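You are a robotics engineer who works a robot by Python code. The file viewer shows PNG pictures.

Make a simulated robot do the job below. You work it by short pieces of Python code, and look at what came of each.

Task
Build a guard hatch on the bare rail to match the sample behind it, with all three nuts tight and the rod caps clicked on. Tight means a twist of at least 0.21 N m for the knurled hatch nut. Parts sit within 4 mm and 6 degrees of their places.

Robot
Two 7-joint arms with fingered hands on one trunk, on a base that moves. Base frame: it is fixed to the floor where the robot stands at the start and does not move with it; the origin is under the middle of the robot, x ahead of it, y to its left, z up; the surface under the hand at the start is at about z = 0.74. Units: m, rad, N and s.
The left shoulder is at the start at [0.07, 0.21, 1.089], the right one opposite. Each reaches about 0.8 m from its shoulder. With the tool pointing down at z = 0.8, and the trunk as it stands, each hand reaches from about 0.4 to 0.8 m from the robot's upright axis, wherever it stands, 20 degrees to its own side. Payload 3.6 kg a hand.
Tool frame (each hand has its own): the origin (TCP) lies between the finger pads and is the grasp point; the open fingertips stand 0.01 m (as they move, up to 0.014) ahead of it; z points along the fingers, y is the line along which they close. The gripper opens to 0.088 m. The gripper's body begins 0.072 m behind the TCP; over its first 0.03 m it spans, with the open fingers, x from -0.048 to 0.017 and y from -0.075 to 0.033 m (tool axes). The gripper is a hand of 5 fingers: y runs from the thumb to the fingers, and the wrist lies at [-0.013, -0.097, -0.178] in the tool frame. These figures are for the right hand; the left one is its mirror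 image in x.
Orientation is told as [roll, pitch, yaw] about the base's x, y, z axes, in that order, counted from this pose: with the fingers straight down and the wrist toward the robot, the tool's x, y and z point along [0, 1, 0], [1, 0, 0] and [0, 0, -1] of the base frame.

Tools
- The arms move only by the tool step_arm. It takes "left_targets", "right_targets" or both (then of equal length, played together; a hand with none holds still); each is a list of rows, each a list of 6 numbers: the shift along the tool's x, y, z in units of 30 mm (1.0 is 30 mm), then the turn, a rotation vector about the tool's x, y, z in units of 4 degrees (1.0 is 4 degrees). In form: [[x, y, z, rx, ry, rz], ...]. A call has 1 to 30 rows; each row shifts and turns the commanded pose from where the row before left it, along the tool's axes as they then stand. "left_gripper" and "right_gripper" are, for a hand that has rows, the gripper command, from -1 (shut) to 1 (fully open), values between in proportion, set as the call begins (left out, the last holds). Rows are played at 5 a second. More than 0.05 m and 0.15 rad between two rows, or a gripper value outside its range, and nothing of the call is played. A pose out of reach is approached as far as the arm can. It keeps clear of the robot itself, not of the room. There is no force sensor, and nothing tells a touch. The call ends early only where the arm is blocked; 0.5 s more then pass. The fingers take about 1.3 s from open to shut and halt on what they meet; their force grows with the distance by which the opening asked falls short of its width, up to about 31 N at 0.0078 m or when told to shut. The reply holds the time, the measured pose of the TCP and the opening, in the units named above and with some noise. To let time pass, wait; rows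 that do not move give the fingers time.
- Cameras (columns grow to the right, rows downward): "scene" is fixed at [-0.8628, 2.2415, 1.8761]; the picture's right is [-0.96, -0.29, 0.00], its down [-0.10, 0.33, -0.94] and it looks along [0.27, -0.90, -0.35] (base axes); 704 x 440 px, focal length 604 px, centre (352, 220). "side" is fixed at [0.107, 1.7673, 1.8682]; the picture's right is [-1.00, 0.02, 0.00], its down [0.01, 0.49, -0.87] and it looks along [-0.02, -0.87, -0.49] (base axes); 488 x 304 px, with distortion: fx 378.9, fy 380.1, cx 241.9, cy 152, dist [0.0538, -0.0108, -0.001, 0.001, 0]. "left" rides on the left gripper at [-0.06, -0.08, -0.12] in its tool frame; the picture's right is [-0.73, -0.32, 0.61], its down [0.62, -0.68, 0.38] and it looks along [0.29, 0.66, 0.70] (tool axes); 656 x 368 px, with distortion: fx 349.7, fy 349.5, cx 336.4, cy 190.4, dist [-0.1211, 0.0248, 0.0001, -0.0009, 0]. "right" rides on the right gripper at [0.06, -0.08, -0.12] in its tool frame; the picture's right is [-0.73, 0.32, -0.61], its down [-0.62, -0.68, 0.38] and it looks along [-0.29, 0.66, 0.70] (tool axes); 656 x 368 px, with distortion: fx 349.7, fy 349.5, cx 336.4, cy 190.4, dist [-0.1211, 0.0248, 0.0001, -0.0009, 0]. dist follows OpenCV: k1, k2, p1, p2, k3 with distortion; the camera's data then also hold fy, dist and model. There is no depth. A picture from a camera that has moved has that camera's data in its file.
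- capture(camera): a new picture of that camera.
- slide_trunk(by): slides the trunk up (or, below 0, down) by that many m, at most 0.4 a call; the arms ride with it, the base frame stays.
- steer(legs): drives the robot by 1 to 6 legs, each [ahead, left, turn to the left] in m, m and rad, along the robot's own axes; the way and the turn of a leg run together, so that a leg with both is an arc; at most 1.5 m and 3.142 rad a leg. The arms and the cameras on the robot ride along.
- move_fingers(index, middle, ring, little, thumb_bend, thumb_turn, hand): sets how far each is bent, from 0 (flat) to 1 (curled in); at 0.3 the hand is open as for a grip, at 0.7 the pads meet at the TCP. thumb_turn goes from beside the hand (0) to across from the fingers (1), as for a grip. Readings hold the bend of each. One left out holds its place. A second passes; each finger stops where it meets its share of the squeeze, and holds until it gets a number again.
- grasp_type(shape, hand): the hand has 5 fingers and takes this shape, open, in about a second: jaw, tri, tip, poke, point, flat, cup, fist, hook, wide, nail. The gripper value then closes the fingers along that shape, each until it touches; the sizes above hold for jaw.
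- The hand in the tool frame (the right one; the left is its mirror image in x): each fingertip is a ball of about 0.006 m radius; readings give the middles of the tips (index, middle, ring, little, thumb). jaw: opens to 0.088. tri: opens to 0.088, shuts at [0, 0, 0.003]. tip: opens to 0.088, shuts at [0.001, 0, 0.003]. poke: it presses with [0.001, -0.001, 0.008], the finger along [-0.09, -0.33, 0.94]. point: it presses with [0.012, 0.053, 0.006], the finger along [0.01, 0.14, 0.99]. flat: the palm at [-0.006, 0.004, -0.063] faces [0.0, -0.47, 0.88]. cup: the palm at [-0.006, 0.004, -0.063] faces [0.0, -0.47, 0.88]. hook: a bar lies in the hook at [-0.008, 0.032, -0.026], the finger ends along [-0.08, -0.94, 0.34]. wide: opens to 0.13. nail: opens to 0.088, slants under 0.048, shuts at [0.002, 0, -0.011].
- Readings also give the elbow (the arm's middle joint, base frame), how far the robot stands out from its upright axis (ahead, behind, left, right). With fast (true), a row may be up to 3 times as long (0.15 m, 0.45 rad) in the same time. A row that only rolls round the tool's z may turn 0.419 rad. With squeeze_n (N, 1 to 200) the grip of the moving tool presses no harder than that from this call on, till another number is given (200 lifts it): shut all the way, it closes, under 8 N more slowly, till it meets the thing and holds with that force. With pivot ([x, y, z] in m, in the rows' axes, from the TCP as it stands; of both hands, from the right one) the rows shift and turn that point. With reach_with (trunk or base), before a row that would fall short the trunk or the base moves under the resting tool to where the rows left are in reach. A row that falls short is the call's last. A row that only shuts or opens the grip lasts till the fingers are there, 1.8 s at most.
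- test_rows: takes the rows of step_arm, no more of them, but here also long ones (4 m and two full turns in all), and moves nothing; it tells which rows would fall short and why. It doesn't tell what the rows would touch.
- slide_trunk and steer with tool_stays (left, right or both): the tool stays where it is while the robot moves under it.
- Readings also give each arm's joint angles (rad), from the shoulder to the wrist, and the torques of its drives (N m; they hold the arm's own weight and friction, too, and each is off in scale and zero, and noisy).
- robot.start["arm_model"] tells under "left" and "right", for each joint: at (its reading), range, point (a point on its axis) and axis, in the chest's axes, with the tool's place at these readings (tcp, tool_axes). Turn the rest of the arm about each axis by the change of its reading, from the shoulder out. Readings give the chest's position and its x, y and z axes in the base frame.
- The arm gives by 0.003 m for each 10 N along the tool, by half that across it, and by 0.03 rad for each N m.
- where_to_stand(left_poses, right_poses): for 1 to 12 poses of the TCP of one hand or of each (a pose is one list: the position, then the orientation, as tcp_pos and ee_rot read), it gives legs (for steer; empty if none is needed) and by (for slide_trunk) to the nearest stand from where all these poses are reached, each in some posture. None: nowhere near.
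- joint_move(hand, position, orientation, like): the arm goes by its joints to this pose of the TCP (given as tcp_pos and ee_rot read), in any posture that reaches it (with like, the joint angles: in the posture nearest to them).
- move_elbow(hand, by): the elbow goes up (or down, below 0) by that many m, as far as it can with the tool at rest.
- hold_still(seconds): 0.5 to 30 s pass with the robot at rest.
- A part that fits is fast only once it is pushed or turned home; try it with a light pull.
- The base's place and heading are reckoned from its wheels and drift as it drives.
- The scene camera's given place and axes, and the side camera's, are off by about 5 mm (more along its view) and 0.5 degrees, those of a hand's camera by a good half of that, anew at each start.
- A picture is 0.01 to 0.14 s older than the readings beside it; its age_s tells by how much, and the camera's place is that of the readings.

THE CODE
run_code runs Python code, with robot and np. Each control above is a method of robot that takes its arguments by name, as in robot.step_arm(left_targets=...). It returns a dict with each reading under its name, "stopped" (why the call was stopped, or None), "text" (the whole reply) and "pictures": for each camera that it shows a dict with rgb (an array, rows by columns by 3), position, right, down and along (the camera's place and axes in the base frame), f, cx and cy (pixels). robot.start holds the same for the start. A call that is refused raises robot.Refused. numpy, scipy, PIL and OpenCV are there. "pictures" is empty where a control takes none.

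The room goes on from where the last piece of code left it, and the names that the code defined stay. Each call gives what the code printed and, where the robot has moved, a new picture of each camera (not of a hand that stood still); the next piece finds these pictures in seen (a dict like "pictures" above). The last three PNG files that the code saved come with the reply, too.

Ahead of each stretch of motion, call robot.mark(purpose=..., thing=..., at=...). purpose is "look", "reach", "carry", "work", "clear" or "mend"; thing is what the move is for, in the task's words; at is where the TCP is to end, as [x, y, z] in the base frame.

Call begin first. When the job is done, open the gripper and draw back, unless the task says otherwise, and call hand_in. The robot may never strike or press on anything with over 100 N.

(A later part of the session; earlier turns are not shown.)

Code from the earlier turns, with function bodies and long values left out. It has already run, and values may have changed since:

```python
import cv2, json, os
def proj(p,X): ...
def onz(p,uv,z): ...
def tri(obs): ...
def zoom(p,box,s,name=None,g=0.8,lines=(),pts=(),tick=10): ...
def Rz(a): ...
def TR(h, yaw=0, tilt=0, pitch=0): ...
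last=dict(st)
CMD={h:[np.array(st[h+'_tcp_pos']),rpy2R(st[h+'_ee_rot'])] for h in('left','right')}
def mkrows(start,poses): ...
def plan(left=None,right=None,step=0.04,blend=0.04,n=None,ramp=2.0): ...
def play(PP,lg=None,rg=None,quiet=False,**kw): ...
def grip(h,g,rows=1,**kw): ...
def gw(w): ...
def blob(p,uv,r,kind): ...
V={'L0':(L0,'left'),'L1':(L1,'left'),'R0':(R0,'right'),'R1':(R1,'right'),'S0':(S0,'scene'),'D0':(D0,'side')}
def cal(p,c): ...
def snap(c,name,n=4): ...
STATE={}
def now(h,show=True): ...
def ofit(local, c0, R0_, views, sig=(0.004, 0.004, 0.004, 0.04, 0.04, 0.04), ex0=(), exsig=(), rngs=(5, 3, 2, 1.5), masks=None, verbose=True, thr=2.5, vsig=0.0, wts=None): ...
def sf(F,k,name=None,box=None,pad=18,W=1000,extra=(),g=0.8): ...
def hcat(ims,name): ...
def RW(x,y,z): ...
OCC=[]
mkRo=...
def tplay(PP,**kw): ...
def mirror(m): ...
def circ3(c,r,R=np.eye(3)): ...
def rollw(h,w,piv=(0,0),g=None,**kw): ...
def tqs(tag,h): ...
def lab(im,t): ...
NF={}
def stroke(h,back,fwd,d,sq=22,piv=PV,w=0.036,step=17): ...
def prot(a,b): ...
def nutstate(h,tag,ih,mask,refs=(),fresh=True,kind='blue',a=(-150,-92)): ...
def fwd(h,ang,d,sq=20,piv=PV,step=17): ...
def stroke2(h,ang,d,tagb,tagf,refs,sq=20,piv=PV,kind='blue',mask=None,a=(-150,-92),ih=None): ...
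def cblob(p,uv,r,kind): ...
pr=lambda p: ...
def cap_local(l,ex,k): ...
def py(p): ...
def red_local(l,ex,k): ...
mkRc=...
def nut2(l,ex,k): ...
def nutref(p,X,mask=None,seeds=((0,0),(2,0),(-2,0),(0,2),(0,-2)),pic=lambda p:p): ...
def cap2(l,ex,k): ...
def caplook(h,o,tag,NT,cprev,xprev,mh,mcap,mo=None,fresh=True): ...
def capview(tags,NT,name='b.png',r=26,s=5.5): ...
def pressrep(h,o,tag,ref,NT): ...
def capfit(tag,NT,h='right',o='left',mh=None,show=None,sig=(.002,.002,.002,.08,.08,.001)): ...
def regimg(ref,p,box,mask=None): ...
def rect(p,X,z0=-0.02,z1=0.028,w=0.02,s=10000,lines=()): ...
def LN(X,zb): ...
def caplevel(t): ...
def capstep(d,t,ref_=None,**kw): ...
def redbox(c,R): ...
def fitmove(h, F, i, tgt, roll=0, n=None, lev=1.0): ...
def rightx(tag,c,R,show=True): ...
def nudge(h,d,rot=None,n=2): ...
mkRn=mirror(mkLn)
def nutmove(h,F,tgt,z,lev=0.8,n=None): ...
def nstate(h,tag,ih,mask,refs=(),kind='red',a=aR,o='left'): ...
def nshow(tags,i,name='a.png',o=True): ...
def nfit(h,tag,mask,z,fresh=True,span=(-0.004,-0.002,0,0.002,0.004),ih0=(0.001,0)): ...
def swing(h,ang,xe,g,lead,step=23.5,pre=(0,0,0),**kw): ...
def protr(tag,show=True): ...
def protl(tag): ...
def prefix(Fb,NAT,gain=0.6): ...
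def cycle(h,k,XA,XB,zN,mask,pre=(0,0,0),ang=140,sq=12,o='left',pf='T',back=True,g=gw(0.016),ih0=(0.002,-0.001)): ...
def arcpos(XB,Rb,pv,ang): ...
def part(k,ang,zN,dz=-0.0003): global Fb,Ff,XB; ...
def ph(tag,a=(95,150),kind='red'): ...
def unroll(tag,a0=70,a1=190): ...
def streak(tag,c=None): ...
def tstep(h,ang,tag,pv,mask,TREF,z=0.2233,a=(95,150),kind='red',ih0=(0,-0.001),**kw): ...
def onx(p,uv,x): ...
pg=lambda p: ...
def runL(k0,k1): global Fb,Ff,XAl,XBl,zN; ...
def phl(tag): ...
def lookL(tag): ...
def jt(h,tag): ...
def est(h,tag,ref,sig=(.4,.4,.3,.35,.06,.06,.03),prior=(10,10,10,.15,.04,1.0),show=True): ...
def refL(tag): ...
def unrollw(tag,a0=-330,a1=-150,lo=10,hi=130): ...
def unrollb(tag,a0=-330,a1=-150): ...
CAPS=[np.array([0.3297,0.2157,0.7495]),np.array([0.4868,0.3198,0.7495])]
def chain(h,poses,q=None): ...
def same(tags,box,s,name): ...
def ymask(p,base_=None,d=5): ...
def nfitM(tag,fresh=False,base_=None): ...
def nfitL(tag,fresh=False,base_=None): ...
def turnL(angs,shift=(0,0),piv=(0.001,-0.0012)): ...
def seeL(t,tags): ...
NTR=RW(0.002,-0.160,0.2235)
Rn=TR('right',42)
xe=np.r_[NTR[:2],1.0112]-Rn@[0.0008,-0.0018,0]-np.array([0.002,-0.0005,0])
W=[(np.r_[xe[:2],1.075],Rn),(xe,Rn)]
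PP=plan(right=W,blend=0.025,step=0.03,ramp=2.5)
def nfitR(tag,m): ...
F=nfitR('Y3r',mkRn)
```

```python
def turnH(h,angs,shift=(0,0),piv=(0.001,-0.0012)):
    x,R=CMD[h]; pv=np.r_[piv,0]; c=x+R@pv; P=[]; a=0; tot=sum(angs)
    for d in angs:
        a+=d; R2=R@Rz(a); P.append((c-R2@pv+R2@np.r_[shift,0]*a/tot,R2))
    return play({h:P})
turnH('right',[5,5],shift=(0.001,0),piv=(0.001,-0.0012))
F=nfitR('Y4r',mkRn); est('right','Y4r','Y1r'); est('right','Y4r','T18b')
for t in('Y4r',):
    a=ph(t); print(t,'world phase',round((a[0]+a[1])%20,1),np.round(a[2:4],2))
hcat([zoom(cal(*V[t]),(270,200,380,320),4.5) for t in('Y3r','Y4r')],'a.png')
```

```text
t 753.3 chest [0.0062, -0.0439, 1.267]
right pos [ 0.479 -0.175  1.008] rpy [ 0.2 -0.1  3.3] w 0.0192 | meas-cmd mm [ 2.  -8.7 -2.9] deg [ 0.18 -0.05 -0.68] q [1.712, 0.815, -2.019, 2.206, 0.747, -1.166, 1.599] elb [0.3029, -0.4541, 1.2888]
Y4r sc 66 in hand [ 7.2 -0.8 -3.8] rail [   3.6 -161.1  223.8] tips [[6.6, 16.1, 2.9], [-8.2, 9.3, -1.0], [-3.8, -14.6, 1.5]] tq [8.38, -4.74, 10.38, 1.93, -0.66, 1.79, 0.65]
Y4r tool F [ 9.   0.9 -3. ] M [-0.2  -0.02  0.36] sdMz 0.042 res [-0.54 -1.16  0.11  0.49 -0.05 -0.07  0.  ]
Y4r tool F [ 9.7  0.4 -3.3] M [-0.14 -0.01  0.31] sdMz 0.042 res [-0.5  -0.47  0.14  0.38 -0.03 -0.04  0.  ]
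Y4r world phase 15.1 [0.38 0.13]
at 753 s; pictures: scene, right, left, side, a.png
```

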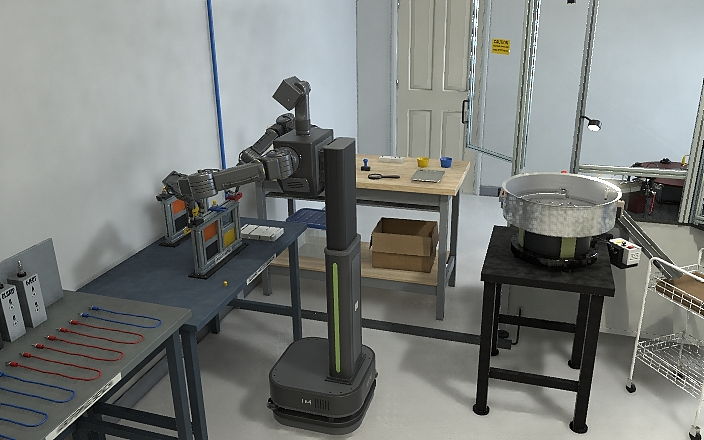

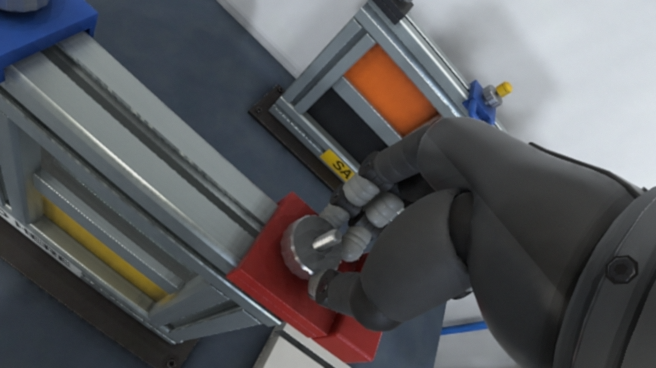

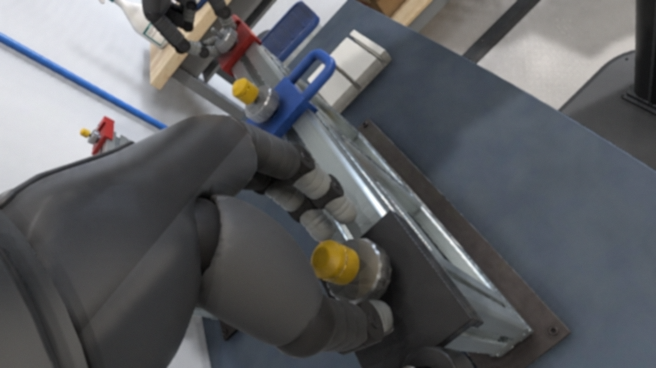

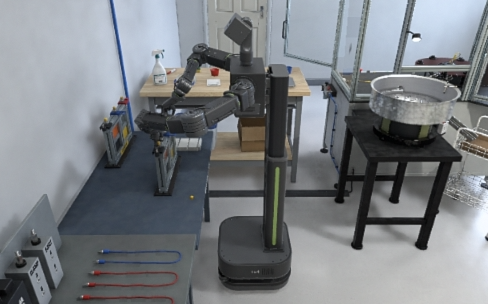

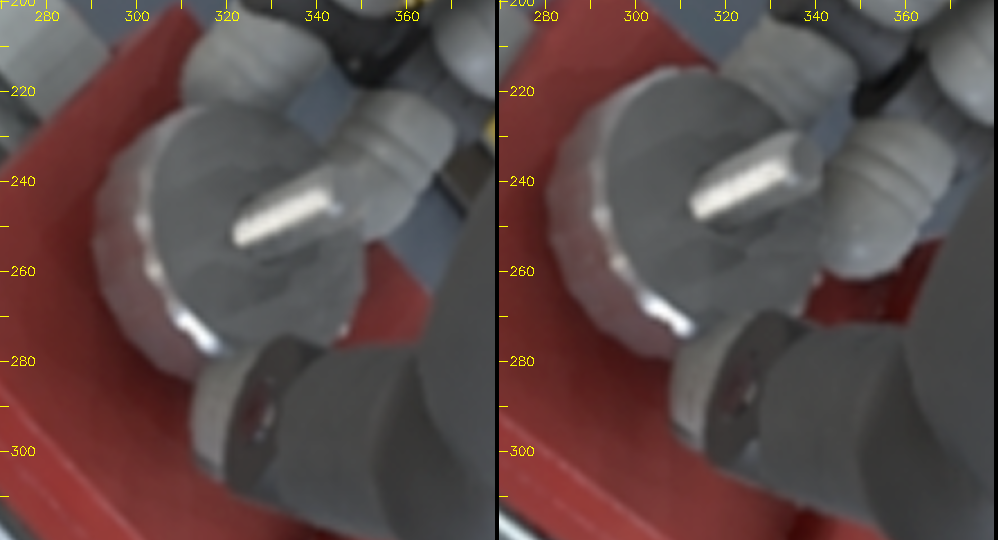

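```python
robot.mark(purpose='clear',thing='right nut',at=[0.466,-0.37,1.09])
grip('right',gw(0.040),squeeze_n=20)
F=nfitR('Y5r',mkRo); a=ph('Y5r'); print('world phase',round((a[0]+a[1])%20,1),np.round(a[2:4],2))
for t in('Y2r','Y3r','Y4r'):
    y0,y1,y=[STATE[k][0]['right_ee_rot'][2] for k in('Y1r','Y5r',t)]; f=(y-y0)/(y1-y0); est('right',t,(1-f)*tqs('Y1r','right')+f*tqs('Y5r','right'))
xr,Rr=CMD['right']; W=[(xr+[0,0,0.06],Rr),(np.array([0.466,-0.37,1.09]),TR('right',72))]
PR=plan(right=W,blend=0.025,step=0.04); print(np.round([p_[0] for p_ in PR['right']],3)); chain('right',PR['right'])
hcat([zoom(cal(*V['Y5r']),(220,160,420,360),3)],'a.png')
```

```text
t 755.0 chest [0.0062, -0.0404, 1.266]
right pos [ 0.48  -0.168  1.01 ] rpy [ 0.1 -0.1  3.4] w 0.0411 | meas-cmd mm [ 3.3 -1.8 -1.7] deg [ 0.12 -0.05 -0.56] q [1.712, 0.806, -2.018, 2.204, 0.749, -1.169, 1.607] elb [0.306, -0.4547, 1.289]
Y5r sc 56 in hand [ 0.9 -1.2 -3.8] rail [   2.7 -160.6  223.6] tips [[6.7, 26.2, 3.0], [-7.4, 26.1, 3.2], [-0.3, -27.4, 2.3]] tq [7.67, -0.49, 6.82, 0.03, -0.43, 0.01, 0.05]
world phase 18.2 [0.32 0.17]
Y2r tool F [ 0.3  3.  -0.8] M [ 0.05 -0.01  0.02] sdMz 0.045 res [-0.3  -0.23  0.31  0.16 -0.02 -0.03  0.  ]
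Y3r tool F [ 0.1  1.1 -1.2] M [-0.01 -0.01  0.21] sdMz 0.042 res [-0.17 -0.29  0.13  0.05 -0.   -0.02 -0.  ]
Y4r tool F [10.2  0.6 -3. ] M [-0.06 -0.02  0.35] sdMz 0.042 res [-0.55 -0.92  0.35  0.06 -0.01 -0.05 -0.  ]
[[ 0.477 -0.166  1.021]
 [ 0.477 -0.166  1.049]
 [ 0.476 -0.174  1.071]
 [ 0.475 -0.194  1.074]
 [ 0.474 -0.213  1.076]
 [ 0.473 -0.233  1.077]
 [ 0.472 -0.252  1.079]
 [ 0.471 -0.272  1.081]
 [ 0.47  -0.292  1.083]
 [ 0.469 -0.311  1.085]
 [ 0.468 -0.331  1.086]
 [ 0.467 -0.35   1.088]
 [ 0.466 -0.365  1.09 ]
 [ 0.466 -0.37   1.09 ]]
0 [ 0.477 -0.166  1.021] err 0.0 marg 0.25 6 [ 1.74  0.8  -2.02  2.21  0.78 -1.17  1.59]
3 [ 0.475 -0.194  1.074] err 0.0 marg 0.26 4 [ 1.85  0.97 -1.95  2.25  0.97 -1.07  1.24]
6 [ 0.472 -0.252  1.079] err 0.0 marg 0.34 4 [ 1.65  1.24 -1.71  2.18  1.29 -0.91  0.46]
9 [ 0.469 -0.311  1.085] err 0.0 marg 0.47 6 [ 1.51  1.36 -1.53  1.99  1.76 -0.94 -0.35]
12 [ 0.466 -0.365  1.09 ] err 0.0 marg 0.25 6 [ 1.48  1.37 -1.48  1.76  2.06 -1.16 -0.94]
13 [ 0.466 -0.37   1.09 ] err 0.0 marg 0.23 6 [ 1.49  1.36 -1.49  1.74  2.08 -1.19 -0.99]
at 755 s; pictures: scene, right, left, side, a.png
```

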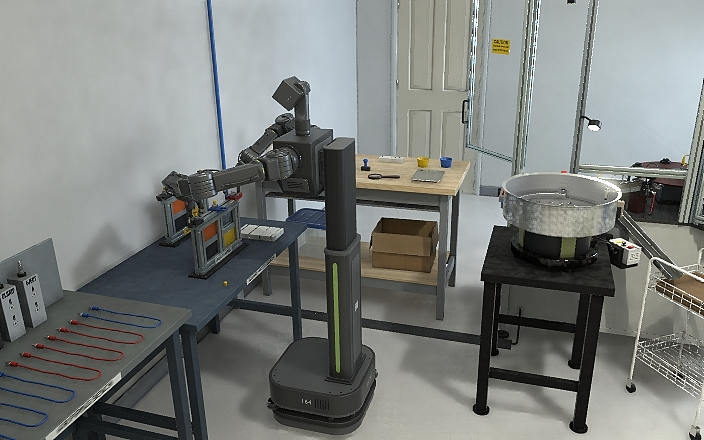

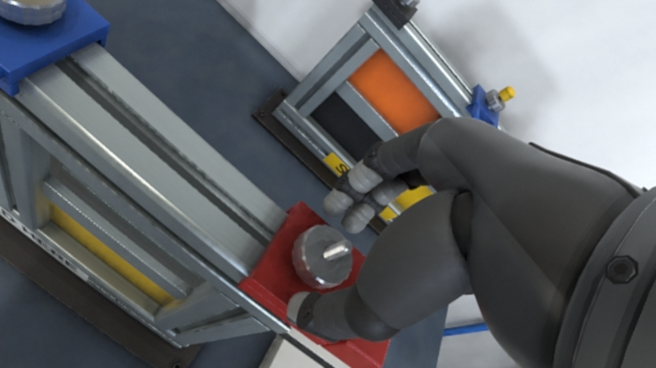

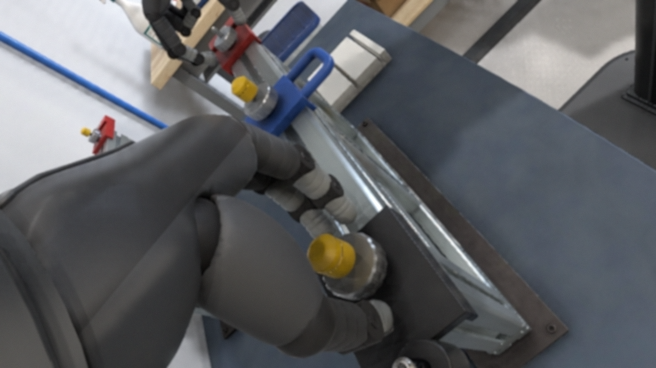

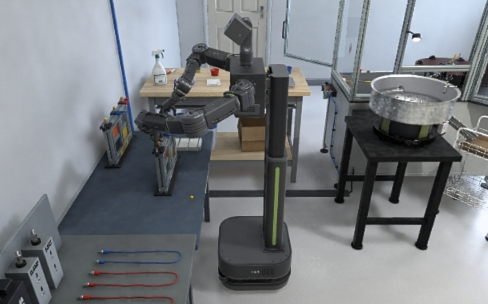

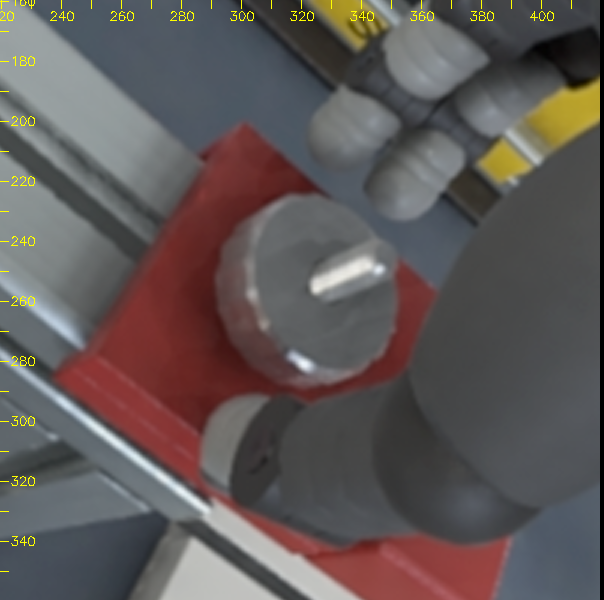

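```python
tplay(PR,rg=gw(0.06))
q=snap('right','Z0r',n=10); u=proj(q,NTR)[0]; print(u)
C=CAPS[0]; yw=-38; x0,R0=CMD['left']; base=np.array(last['robot x, y, heading']); zt=last['chest position'][2]
W=[(x0+[0,0,0.068],R0),(np.array([0.395,0.215,1.068]),TR('left',-66)),(np.r_[C[:2]+[0.014,0.008],0.92],TR('left',yw)),(np.r_[C[:2]+[-0.002,0],0.785],TR('left',yw))]
PP=plan(left=W,blend=0.025,step=0.038)
qq=chain('left',PP['left']); print(np.round([p_[0] for p_ in PP['left']],3))
hcat([zoom(q,(u[0]-70,u[1]-60,u[0]+70,u[1]+80),5,lines=[circ3(NTR,0.0132)])],'a.png')
```

```text
t 758.8 chest [0.0055, -0.0431, 1.2664]
right pos [ 0.466 -0.37   1.089] rpy [-0.2 -0.3 71.7] w 0.0586 | meas-cmd mm [ 0.2  0.1 -1.3] deg [ 0.22 -0.25 -0.32] q [1.894, 1.368, -1.941, 1.749, 2.166, -1.115, -1.025] elb [0.1585, -0.5454, 1.2866]
[305.451  75.303]
0 [0.477 0.151 1.018] err 0.0 marg 0.33 6 [ 1.46  1.   -1.65  1.71  2.08 -1.09 -1.15]
3 [0.458 0.166 1.075] err 0.0 marg 0.31 6 [ 1.6   1.13 -1.65  1.86  2.09 -1.1  -0.97]
6 [0.407 0.206 1.069] err 0.0 marg 0.37 4 [ 1.49  1.43 -1.55  2.14  1.89 -0.98 -0.64]
9 [0.369 0.219 0.993] err 0.0 marg 0.2 4 [ 1.15  1.58 -1.53  2.31  1.44 -0.66 -0.21]
12 [0.34  0.222 0.892] err 0.0 marg 0.24 4 [ 0.74  1.5  -1.53  2.28  0.57 -0.45  0.58]
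15 [0.329 0.216 0.794] err 0.0 marg 0.49 4 [ 0.41  1.29 -1.4   2.02  0.16 -0.35  0.83]
16 [0.328 0.216 0.785] err 0.0 marg 0.52 4 [ 0.37  1.27 -1.37  1.99  0.15 -0.34  0.83]
[[0.477 0.151 1.018]
 [0.477 0.151 1.044]
 [0.473 0.154 1.072]
 [0.458 0.166 1.075]
 [0.441 0.179 1.073]
 [0.424 0.192 1.071]
 [0.407 0.206 1.069]
 [0.392 0.215 1.057]
 [0.38  0.217 1.026]
 [0.369 0.219 0.993]
 [0.357 0.221 0.96 ]
 [0.347 0.223 0.927]
 [0.34  0.222 0.892]
 [0.336 0.22  0.856]
 [0.332 0.218 0.821]
 [0.329 0.216 0.794]
 [0.328 0.216 0.785]]
at 759 s; pictures: scene, right, side, a.png
```

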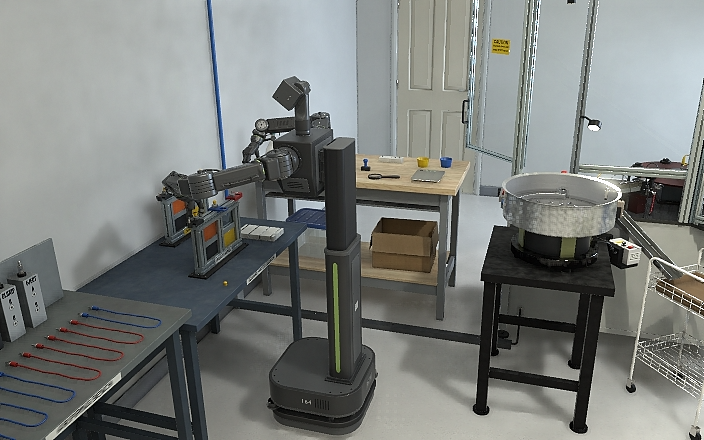

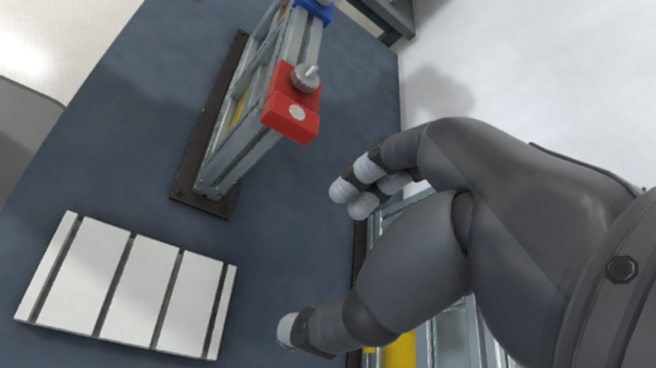

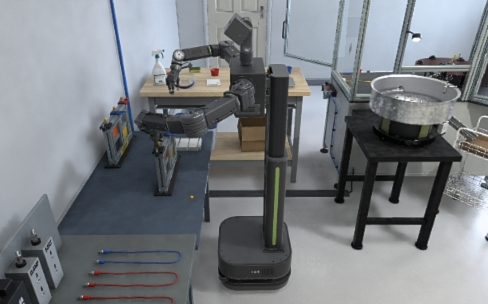

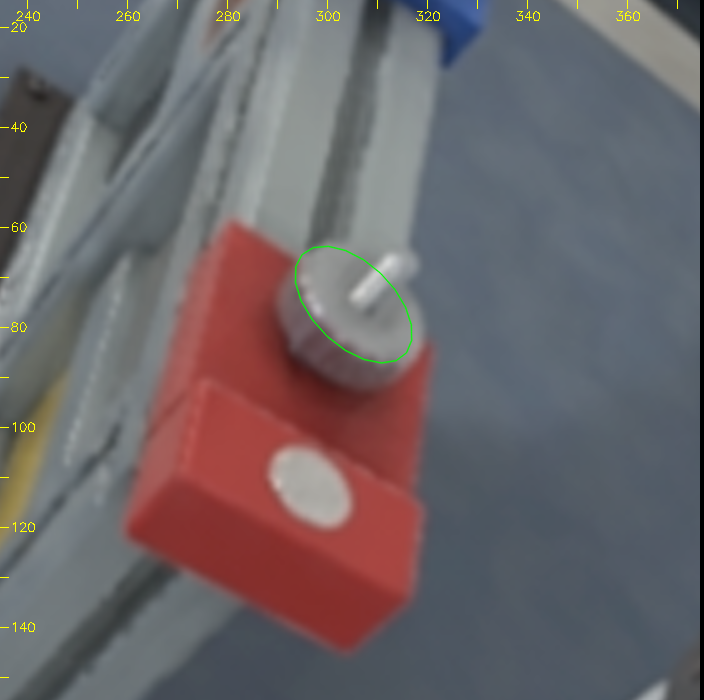

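```python
robot.mark(purpose='reach',thing='rod cap',at=[float(C[0]),float(C[1]),0.753])
tplay(PP)
x,R=now('left'); p=snap('left','Z1l',n=8); s_=snap('scene','Z1s',n=8); OCC[:]=[]
b=blob(p,proj(p,C)[0],24,'yellow'); c0=onz(p,b,0.7487); c0[2]=0.7412
F=ofit(cap2,c0,np.eye(3),[py(p)],masks=[None],sig=(.002,.002,.00001,.001,.001,.001),rngs=(3,2,1.5),thr=1.5)
b=blob(s_,proj(s_,C)[0],5,'yellow'); print(F['c']*1e3,tri([(s_,b),(p,proj(p,F['c']+[0,0,0.0075])[0])])[0]*1e3,'in tool',R.T@(F['c']-x)*1e3)
hcat([sf(F,0,W=400)],'a.png')
```

```text
t 763.2 chest [0.0036, -0.042, 1.2668]
left pos [0.332 0.218 0.787] rpy [  0.2  -0.1 -38.4] w 0.0372 | meas-cmd mm [3.9 2.6 2. ] deg [ 0.06 -0.2  -0.39] q [0.805, 1.264, -1.85, 1.981, -0.08, -0.321, 1.154] elb [0.1506, 0.453, 1.1785]
left cam-implied [0.332 0.218 0.787] -cmd mm [4.  2.8 1.9] deg [ 0.07 -0.03 -0.54]
c [0.329 0.215 0.741] rot deg [ 0. -0. -0.] ex [] | sd mm [0.2  0.15 0.01] deg [0.06 0.06 0.06] [] [(42, 0.22)] 
[329.211 214.975 741.2  ] [328.103 214.887 749.493] in tool [-4.39   0.23  45.737]
at 763 s; pictures: scene, left, side, a.png
```

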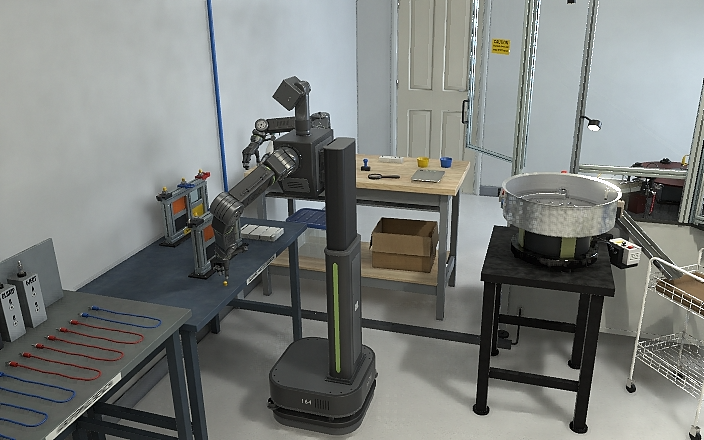

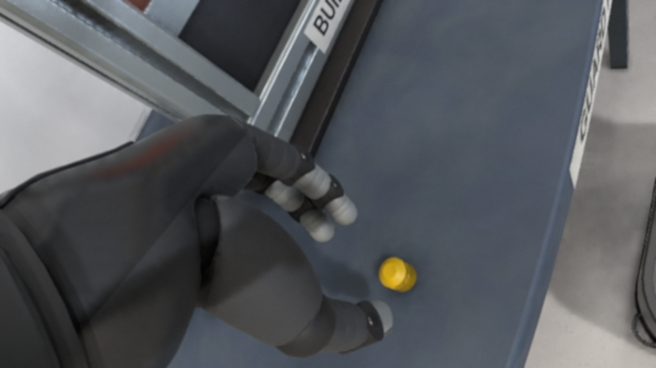

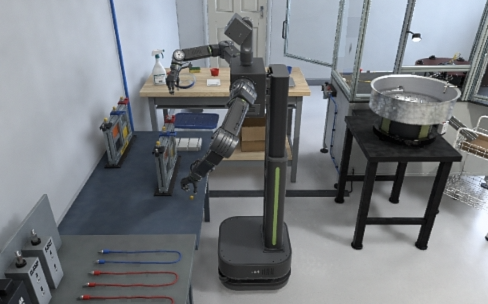

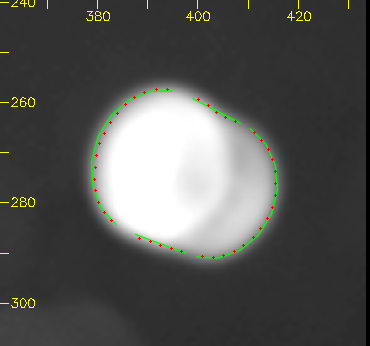

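```python
capc=F['c'].copy(); x0,R0=CMD['left']; xe=x0+R0@np.array([-0.005,0.001,0.0338])
play(plan(left=[(xe,R0)],n=4),lg=gw(0.026),squeeze_n=8)
x,R=now('left'); p=snap('left','Z2l',n=8)
F=ofit(cap2,capc,np.eye(3),[py(p)],masks=[None],sig=(.003,.003,.0003,.001,.001,.001),rngs=(5,3,2,1.5),thr=1.5)
ci=R.T@(F['c']-x); print('cap in tool',ci*1e3,last['left_fingertips'])
if abs(ci[0]-0.0005)<0.0018 and abs(ci[1])<0.003 and 0.0098<ci[2]<0.013:
    grip('left',-1,squeeze_n=8); x,R=now('left'); p=snap('left','Z3l',n=8); print(last['left_fingertips'],last['left_width'])
u=proj(p,capc)[0]; hcat([zoom(p,(u[0]-80,u[1]-80,u[0]+80,u[1]+80),3.5)],'a.png')
```

```text
t 764.5 chest [0.0037, -0.042, 1.2668]
left pos [0.328 0.215 0.751] rpy [  0.2  -0.1 -38.4] w 0.0247 | meas-cmd mm [ 2.4  3.5 -0.3] deg [ 0.06 -0.2  -0.39] q [0.651, 1.182, -1.745, 1.864, -0.218, -0.298, 1.25] elb [0.1521, 0.443, 1.1482]
left cam-implied [0.328 0.213 0.751] -cmd mm [ 2.9  2.2 -0.1] deg [ 0.08 -0.09 -0.61]
c [0.329 0.214 0.741] rot deg [ 0. -0.  0.] ex [] | sd mm [0.31 0.14 0.29] deg [0.06 0.06 0.06] [] [(44, 0.31)] 
cap in tool [0.749 0.314 9.868] [[-0.007, 0.0184, 0.0031], [0.0068, 0.0194, 0.003], [0.0209, -0.0066, -0.046], [0.0303, -0.0064, -0.0518], [-0.0001, -0.0189, 0.003]]
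t 765.9 chest [0.0037, -0.042, 1.2667]
left pos [0.328 0.215 0.751] rpy [  0.2  -0.1 -38.4] w 0.0074 | meas-cmd mm [ 2.6  3.7 -0.2] deg [ 0.06 -0.2  -0.39] q [0.651, 1.183, -1.745, 1.864, -0.218, -0.298, 1.25] elb [0.1521, 0.443, 1.1482]
left cam-implied [0.328 0.214 0.751] -cmd mm [ 3.   2.4 -0. ] deg [ 0.1  -0.11 -0.57]
[[-0.0066, 0.009, 0.0031], [0.0085, 0.0115, 0.0037], [0.0206, -0.0061, -0.0492], [0.0298, -0.0065, -0.0527], [-0.0012, -0.0106, 0.0021]] 0.0074
at 766 s; pictures: scene, left, side, a.png
```

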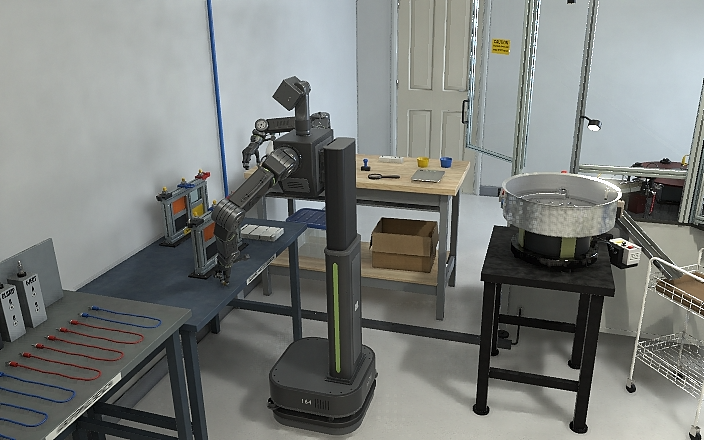

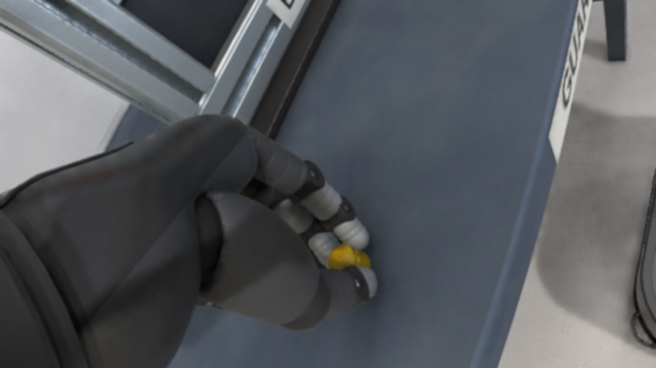

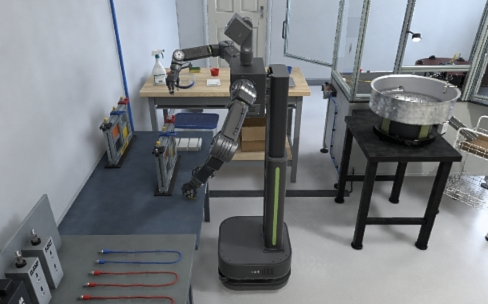

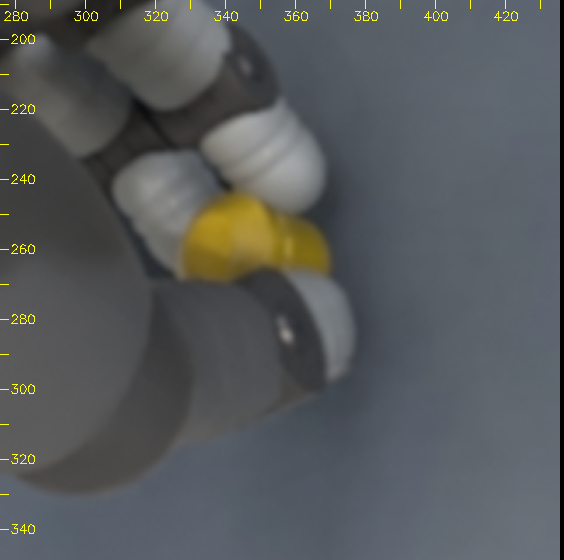

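```python
mcapL=np.zeros((368,656),np.uint8); cv2.fillPoly(mcapL,[np.array([[300,265],[322,265],[338,265],[350,261],[362,262],[380,270],[384,330],[300,330]])],1)
F=ofit(cap2,capc+R@[0,-0.0015,0],np.eye(3),[py(p)],masks=[mcapL],sig=(.002,.002,.0003,.04,.04,.001),rngs=(4,3,2,1.5),thr=1.5)
cin=R.T@(F['c']-x); print('cap in tool',cin*1e3); hcat([sf(F,0,W=400)],'b.png')
NTR=RW(0.002,-0.160,0.2238); Rg=TR('left',-22); xg=NTR+[0,0,0.024]-Rg@cin-np.array([0.001,0,-0.001]); print(xg)
x0,R0=CMD['left']
W=[(x0+[0,0,0.07],R0),(np.array([0.36,0.22,0.96]),TR('left',-40)),(np.array([0.425,0.16,1.085]),TR('left',-40)),(np.array([0.46,-0.03,1.09]),TR('left',-30)),(np.r_[xg[:2],1.082],Rg),(xg,Rg)]
PP=plan(left=W,blend=0.04,step=0.035,ramp=2.5)
print(np.round([p_[0] for p_ in PP['left']],3)); chain('left',PP['left']+[(xg-[0,0,0.03],Rg)])
print(robot.test_rows(left_targets=mkrows(CMD['left'],PP['left']))['text'][:200])
```

```text
c [0.329 0.214 0.741] rot deg [ 0.02  0.06 -0.  ] ex [] | sd mm [0.44 0.29 0.3 ] deg [1.93 2.23 0.06] [] [(23, 0.29)] 
cap in tool [ 0.972 -0.335  9.982]
[ 0.476 -0.168  1.047]
[[ 0.325  0.211  0.758]
 [ 0.325  0.211  0.778]
 [ 0.327  0.211  0.812]
 [ 0.332  0.213  0.845]
 [ 0.34   0.215  0.878]
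 [ 0.348  0.217  0.911]
 [ 0.357  0.217  0.944]
 [ 0.368  0.212  0.974]
 [ 0.382  0.2    1.002]
 [ 0.396  0.186  1.03 ]
 [ 0.411  0.173  1.057]
 [ 0.423  0.154  1.077]
 [ 0.431  0.126  1.086]
 [ 0.437  0.093  1.087]
 [ 0.444  0.059  1.088]
 [ 0.45   0.026  1.089]
 [ 0.456 -0.007  1.089]
 [ 0.461 -0.041  1.089]
 [ 0.465 -0.074  1.087]
 [ 0.469 -0.108  1.085]
 [ 0.473 -0.142  1.084]
 [ 0.476 -0.167  1.073]
 [ 0.476 -0.168  1.054]
 [ 0.476 -0.168  1.047]]
0 [0.325 0.211 0.758] err 0.0 marg 0.6 4 [ 0.59  1.21 -1.67  1.91 -0.17 -0.33  1.19]
3 [0.332 0.213 0.845] err 0.0 marg 0.33 4 [ 0.67  1.4  -1.59  2.18  0.29 -0.41  0.79]
6 [0.357 0.217 0.944] err 0.0 marg 0.17 4 [ 0.79  1.55 -1.38  2.35  0.9  -0.55  0.34]
9 [0.396 0.186 1.03 ] err 0.0 marg 0.13 4 [ 0.94  1.45 -1.15  2.38  1.2  -0.86  0.3 ]
12 [0.431 0.126 1.086] err 0.0 marg 0.18 4 [ 1.31  1.19 -1.3   2.33  1.22 -1.09  0.52]
15 [0.45  0.026 1.089] err 0.0 marg 0.27 4 [ 1.71  0.81 -1.73  2.25  1.07 -1.08  1.02]
18 [ 0.465 -0.074  1.087] err 0.0 marg 0.37 6 [ 1.89  0.39 -1.9   2.04  1.08 -1.04  1.38]
21 [ 0.476 -0.167  1.073] err 0.0 marg 0.37 6 [ 1.89  0.04 -1.94  1.75  1.14 -1.05  1.53]
24 [ 0.476 -0.168  1.017] err 0.0 marg 0.35 6 [ 1.74  0.02 -1.97  1.72  0.98 -1.06  1.58]
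every row is in reach
left fingertips at the last pose, as now bent (base frame): [[0.482, -0.177, 1.044], [0.49, -0.164, 1.043], [0.479, -0.145, 1.096], [0.481, -0.137, 1.1], [0.467, -0.164, 1.044]]
at 766 s; pictures: scene, side, b.png
```

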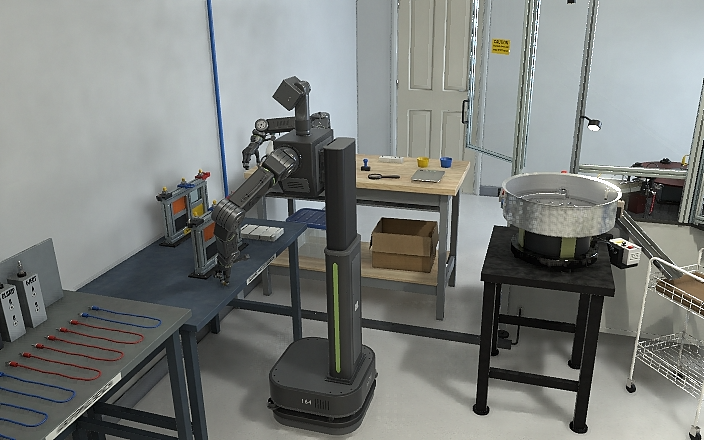

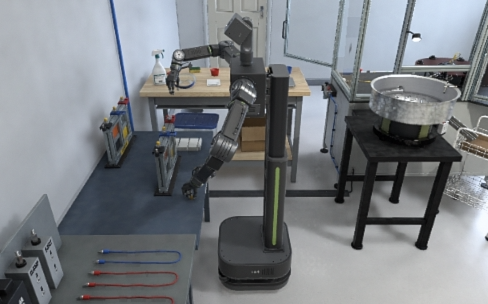

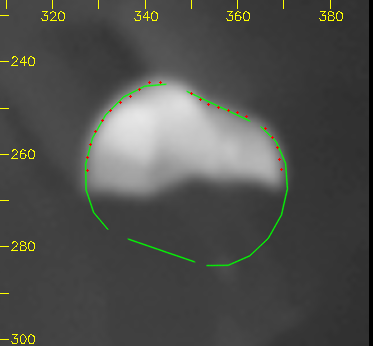

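```python
robot.mark(purpose='carry',thing='rod cap',at=[float(v) for v in (xg-[0,0,0.024])])
tplay(PP)
x,R=now('left'); print(last['left_fingertips'],last['left_width'])
Fc=caplook('left','right','Z4',NTR,x+R@cin,x,mirror(mkRc),mcapL,None)
```

```text
t 772.0 chest [0.0058, -0.0442, 1.2644]
left pos [ 0.477 -0.169  1.048] rpy [  0.    0.2 -22.3] w 0.0075 | meas-cmd mm [ 0.3 -0.6  0.4] deg [ 0.06  0.16 -0.35] q [1.641, 0.091, -1.759, 1.74, 0.955, -1.22, 1.422] elb [0.3765, 0.1708, 1.2806]
left cam-implied [ 0.478 -0.166  1.048] -cmd mm [1.3 1.6 0.3] deg [ 0.02  0.03 -0.39]
[[-0.0071, 0.0057, 0.002], [0.0079, 0.01, 0.0029], [0.0218, -0.002, -0.0543], [0.0305, -0.0041, -0.06], [0.0006, -0.0093, 0.0012]] 0.0075
left cam-implied [ 0.478 -0.166  1.048] -cmd mm [1.3 1.6 0.3] deg [ 0.02  0.03 -0.39]
  nut ref: score 53 camera shift mm [ 0.6 -0.7  0.2]
  nut ref: score 22 camera shift mm [-1.4 -0.2 -1. ]
c [ 0.479 -0.164  1.04 ] rot deg [0.77 0.58 0.  ] ex [] | sd mm [0.91 0.39 0.98] deg [2.39 2.8  0.06] [] [(18, 0.26), (10, 0.98)] 
pred [ 0.3  1.6 25.3] fit [ 1.4  2.8 27.9] tq [19.69, 1.42, 6.58, 0.1, -0.34, 0.04, 0.03]
at 772 s; pictures: scene, left, side, a.png
```

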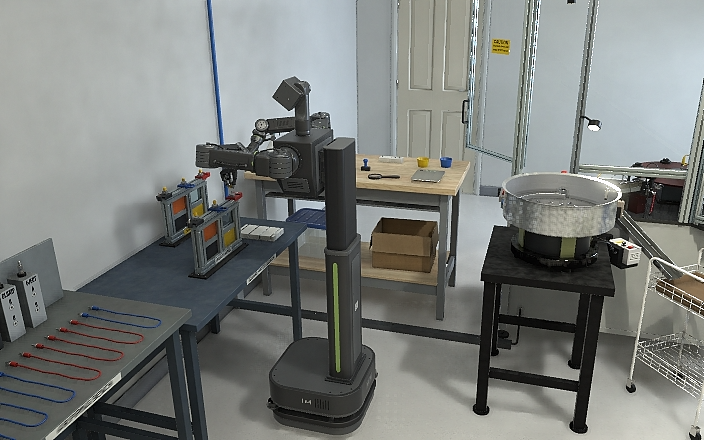

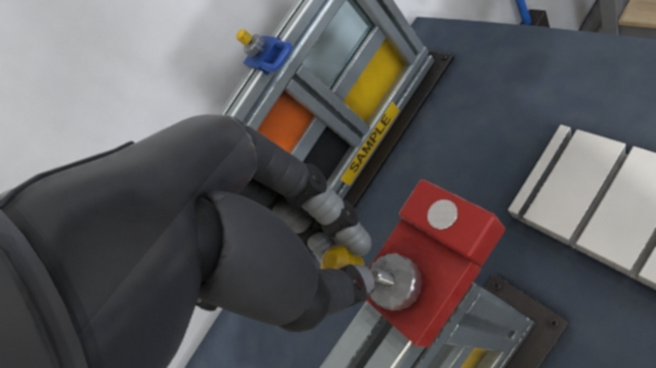

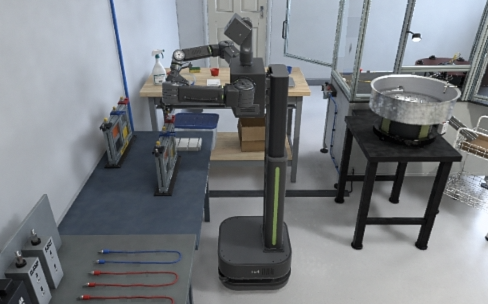

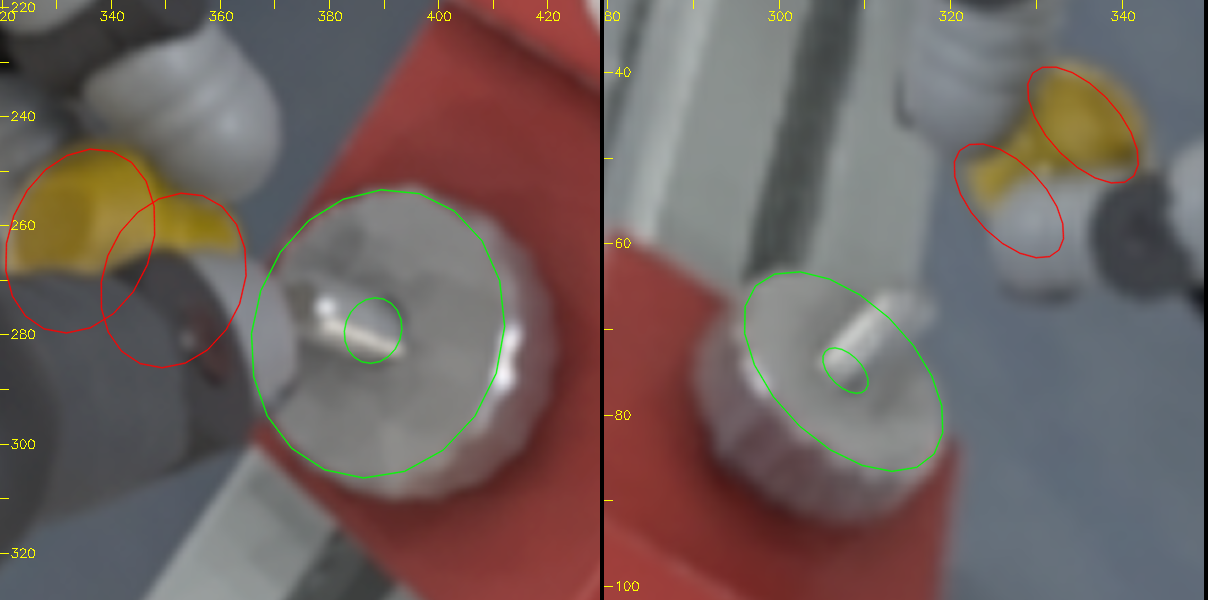

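```python
def axview(tag,NT_,Fc,name='b.png'):
    p=cal(*V[tag+'l']); q=cal(*V[tag+'r']); q1,_=nutref(p,NT_,mirror(mkRc)); q2,_=nutref(q,NT_,None); ims=[]
    for pp,r in((q1,48),(q2,30)):
        u=proj(pp,NT_+[0,0,0.017])[0]
        ims.append(zoom(pp,(u[0]-r,u[1]-r,u[0]+r,u[1]+r),380/r,lines=[[NT_,NT_+[0,0,0.048]],circ3(NT_+[0,0,0.013],0.003),circ3(NT_,0.0132),([Fc['c'],Fc['c']+Fc['R']@[0,0,0.0155]],(255,0,0)),(circ3(Fc['c']+Fc['R']@[0,0,0.0155],0.004,Fc['R']),(255,0,0))]))
    hcat(ims,name); return q1,q2
q1,q2=axview('Z4',NTR,Fc)
```

```text
nut ref: score 53 camera shift mm [ 0.6 -0.7  0.2]
  nut ref: score 22 camera shift mm [-1.4 -0.2 -1. ]
at 772 s; pictures: b.png
```

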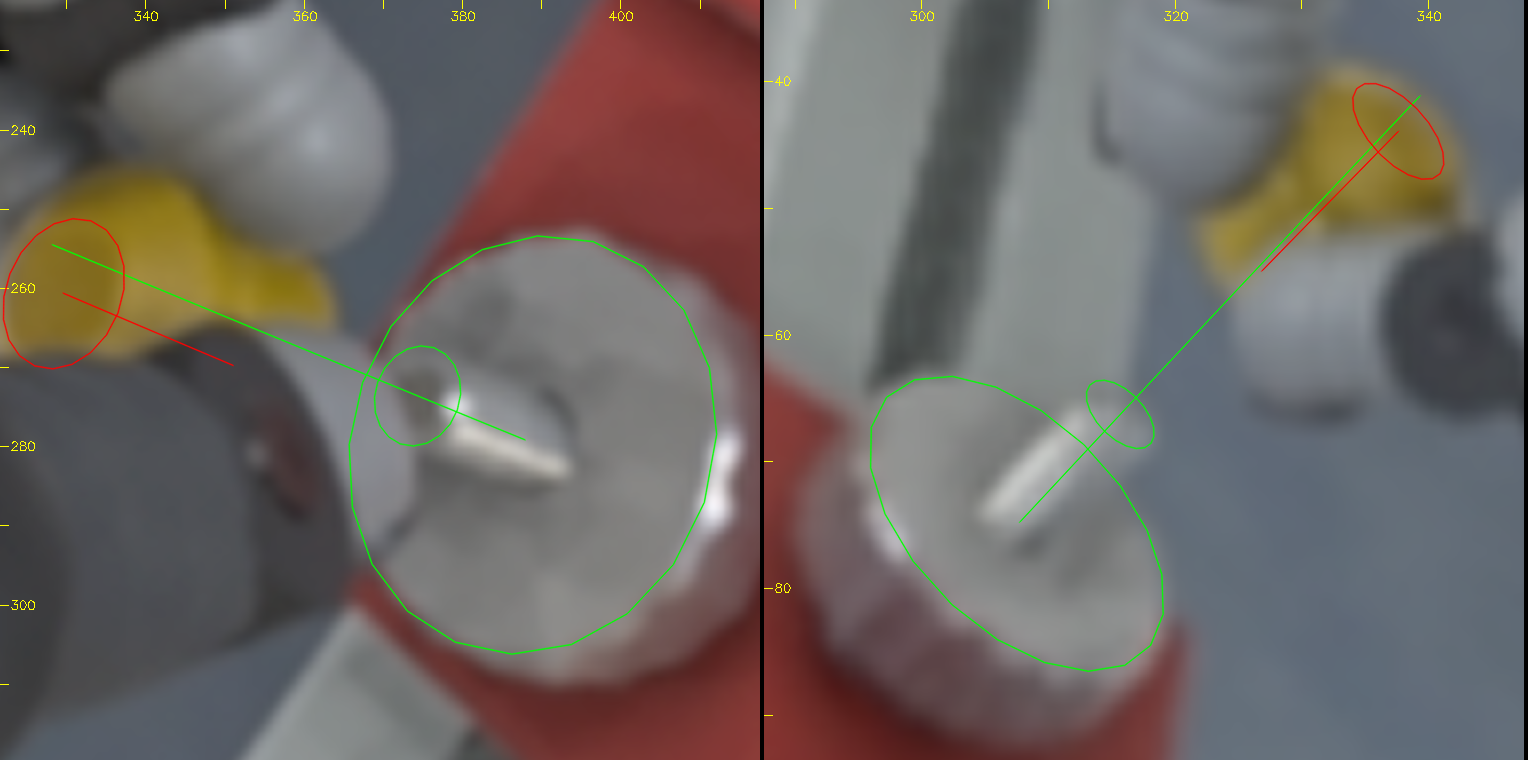

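```python
x,R=CMD['left']
play({'left':[(x+[-0.001,-0.002,-0.004],R),(x+[-0.0015,-0.0027,-0.008],R),(x+[-0.0015,-0.0027,-0.0105],R)]})
Fc=caplook('left','right','Z5',NTR,Fc['c'],Fc['x'],mirror(mkRc),mcapL,None); print(last['left_fingertips'])
q1,q2=axview('Z5',NTR,Fc)
```

```text
t 773.0 chest [0.0059, -0.0441, 1.2644]
left pos [ 0.476 -0.17   1.036] rpy [  0.    0.2 -22.3] w 0.0075 | meas-cmd mm [ 0.7  0.3 -0.7] deg [ 0.06  0.16 -0.35] q [1.616, 0.079, -1.775, 1.735, 0.927, -1.215, 1.438] elb [0.3775, 0.1674, 1.2745]
left cam-implied [ 0.476 -0.17   1.036] -cmd mm [ 1.5  0.3 -0.7] deg [ 0.07 -0.04 -0.49]
  nut ref: score 48 camera shift mm [-0.3  1.  -0. ]
  nut ref: score 21 camera shift mm [-1.4 -0.3 -1. ]
c [ 0.476 -0.166  1.029] rot deg [ 0.65 -0.09 -0.  ] ex [] | sd mm [0.75 0.4  0.77] deg [2.45 2.8  0.06] [] [(18, 0.39), (12, 0.69)] 
pred [ 0.1 -1.3 16.3] fit [-1.1  0.4 16.4] tq [18.54, 0.12, 6.18, 0.2, -0.39, -0.01, 0.07]
[[-0.0071, 0.0057, 0.002], [0.0079, 0.01, 0.0029], [0.0218, -0.002, -0.0543], [0.0305, -0.0041, -0.06], [0.0006, -0.0093, 0.0012]]
  nut ref: score 48 camera shift mm [-0.3  1.  -0. ]
  nut ref: score 21 camera shift mm [-1.4 -0.3 -1. ]
at 773 s; pictures: scene, left, side, a.png, b.png
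```

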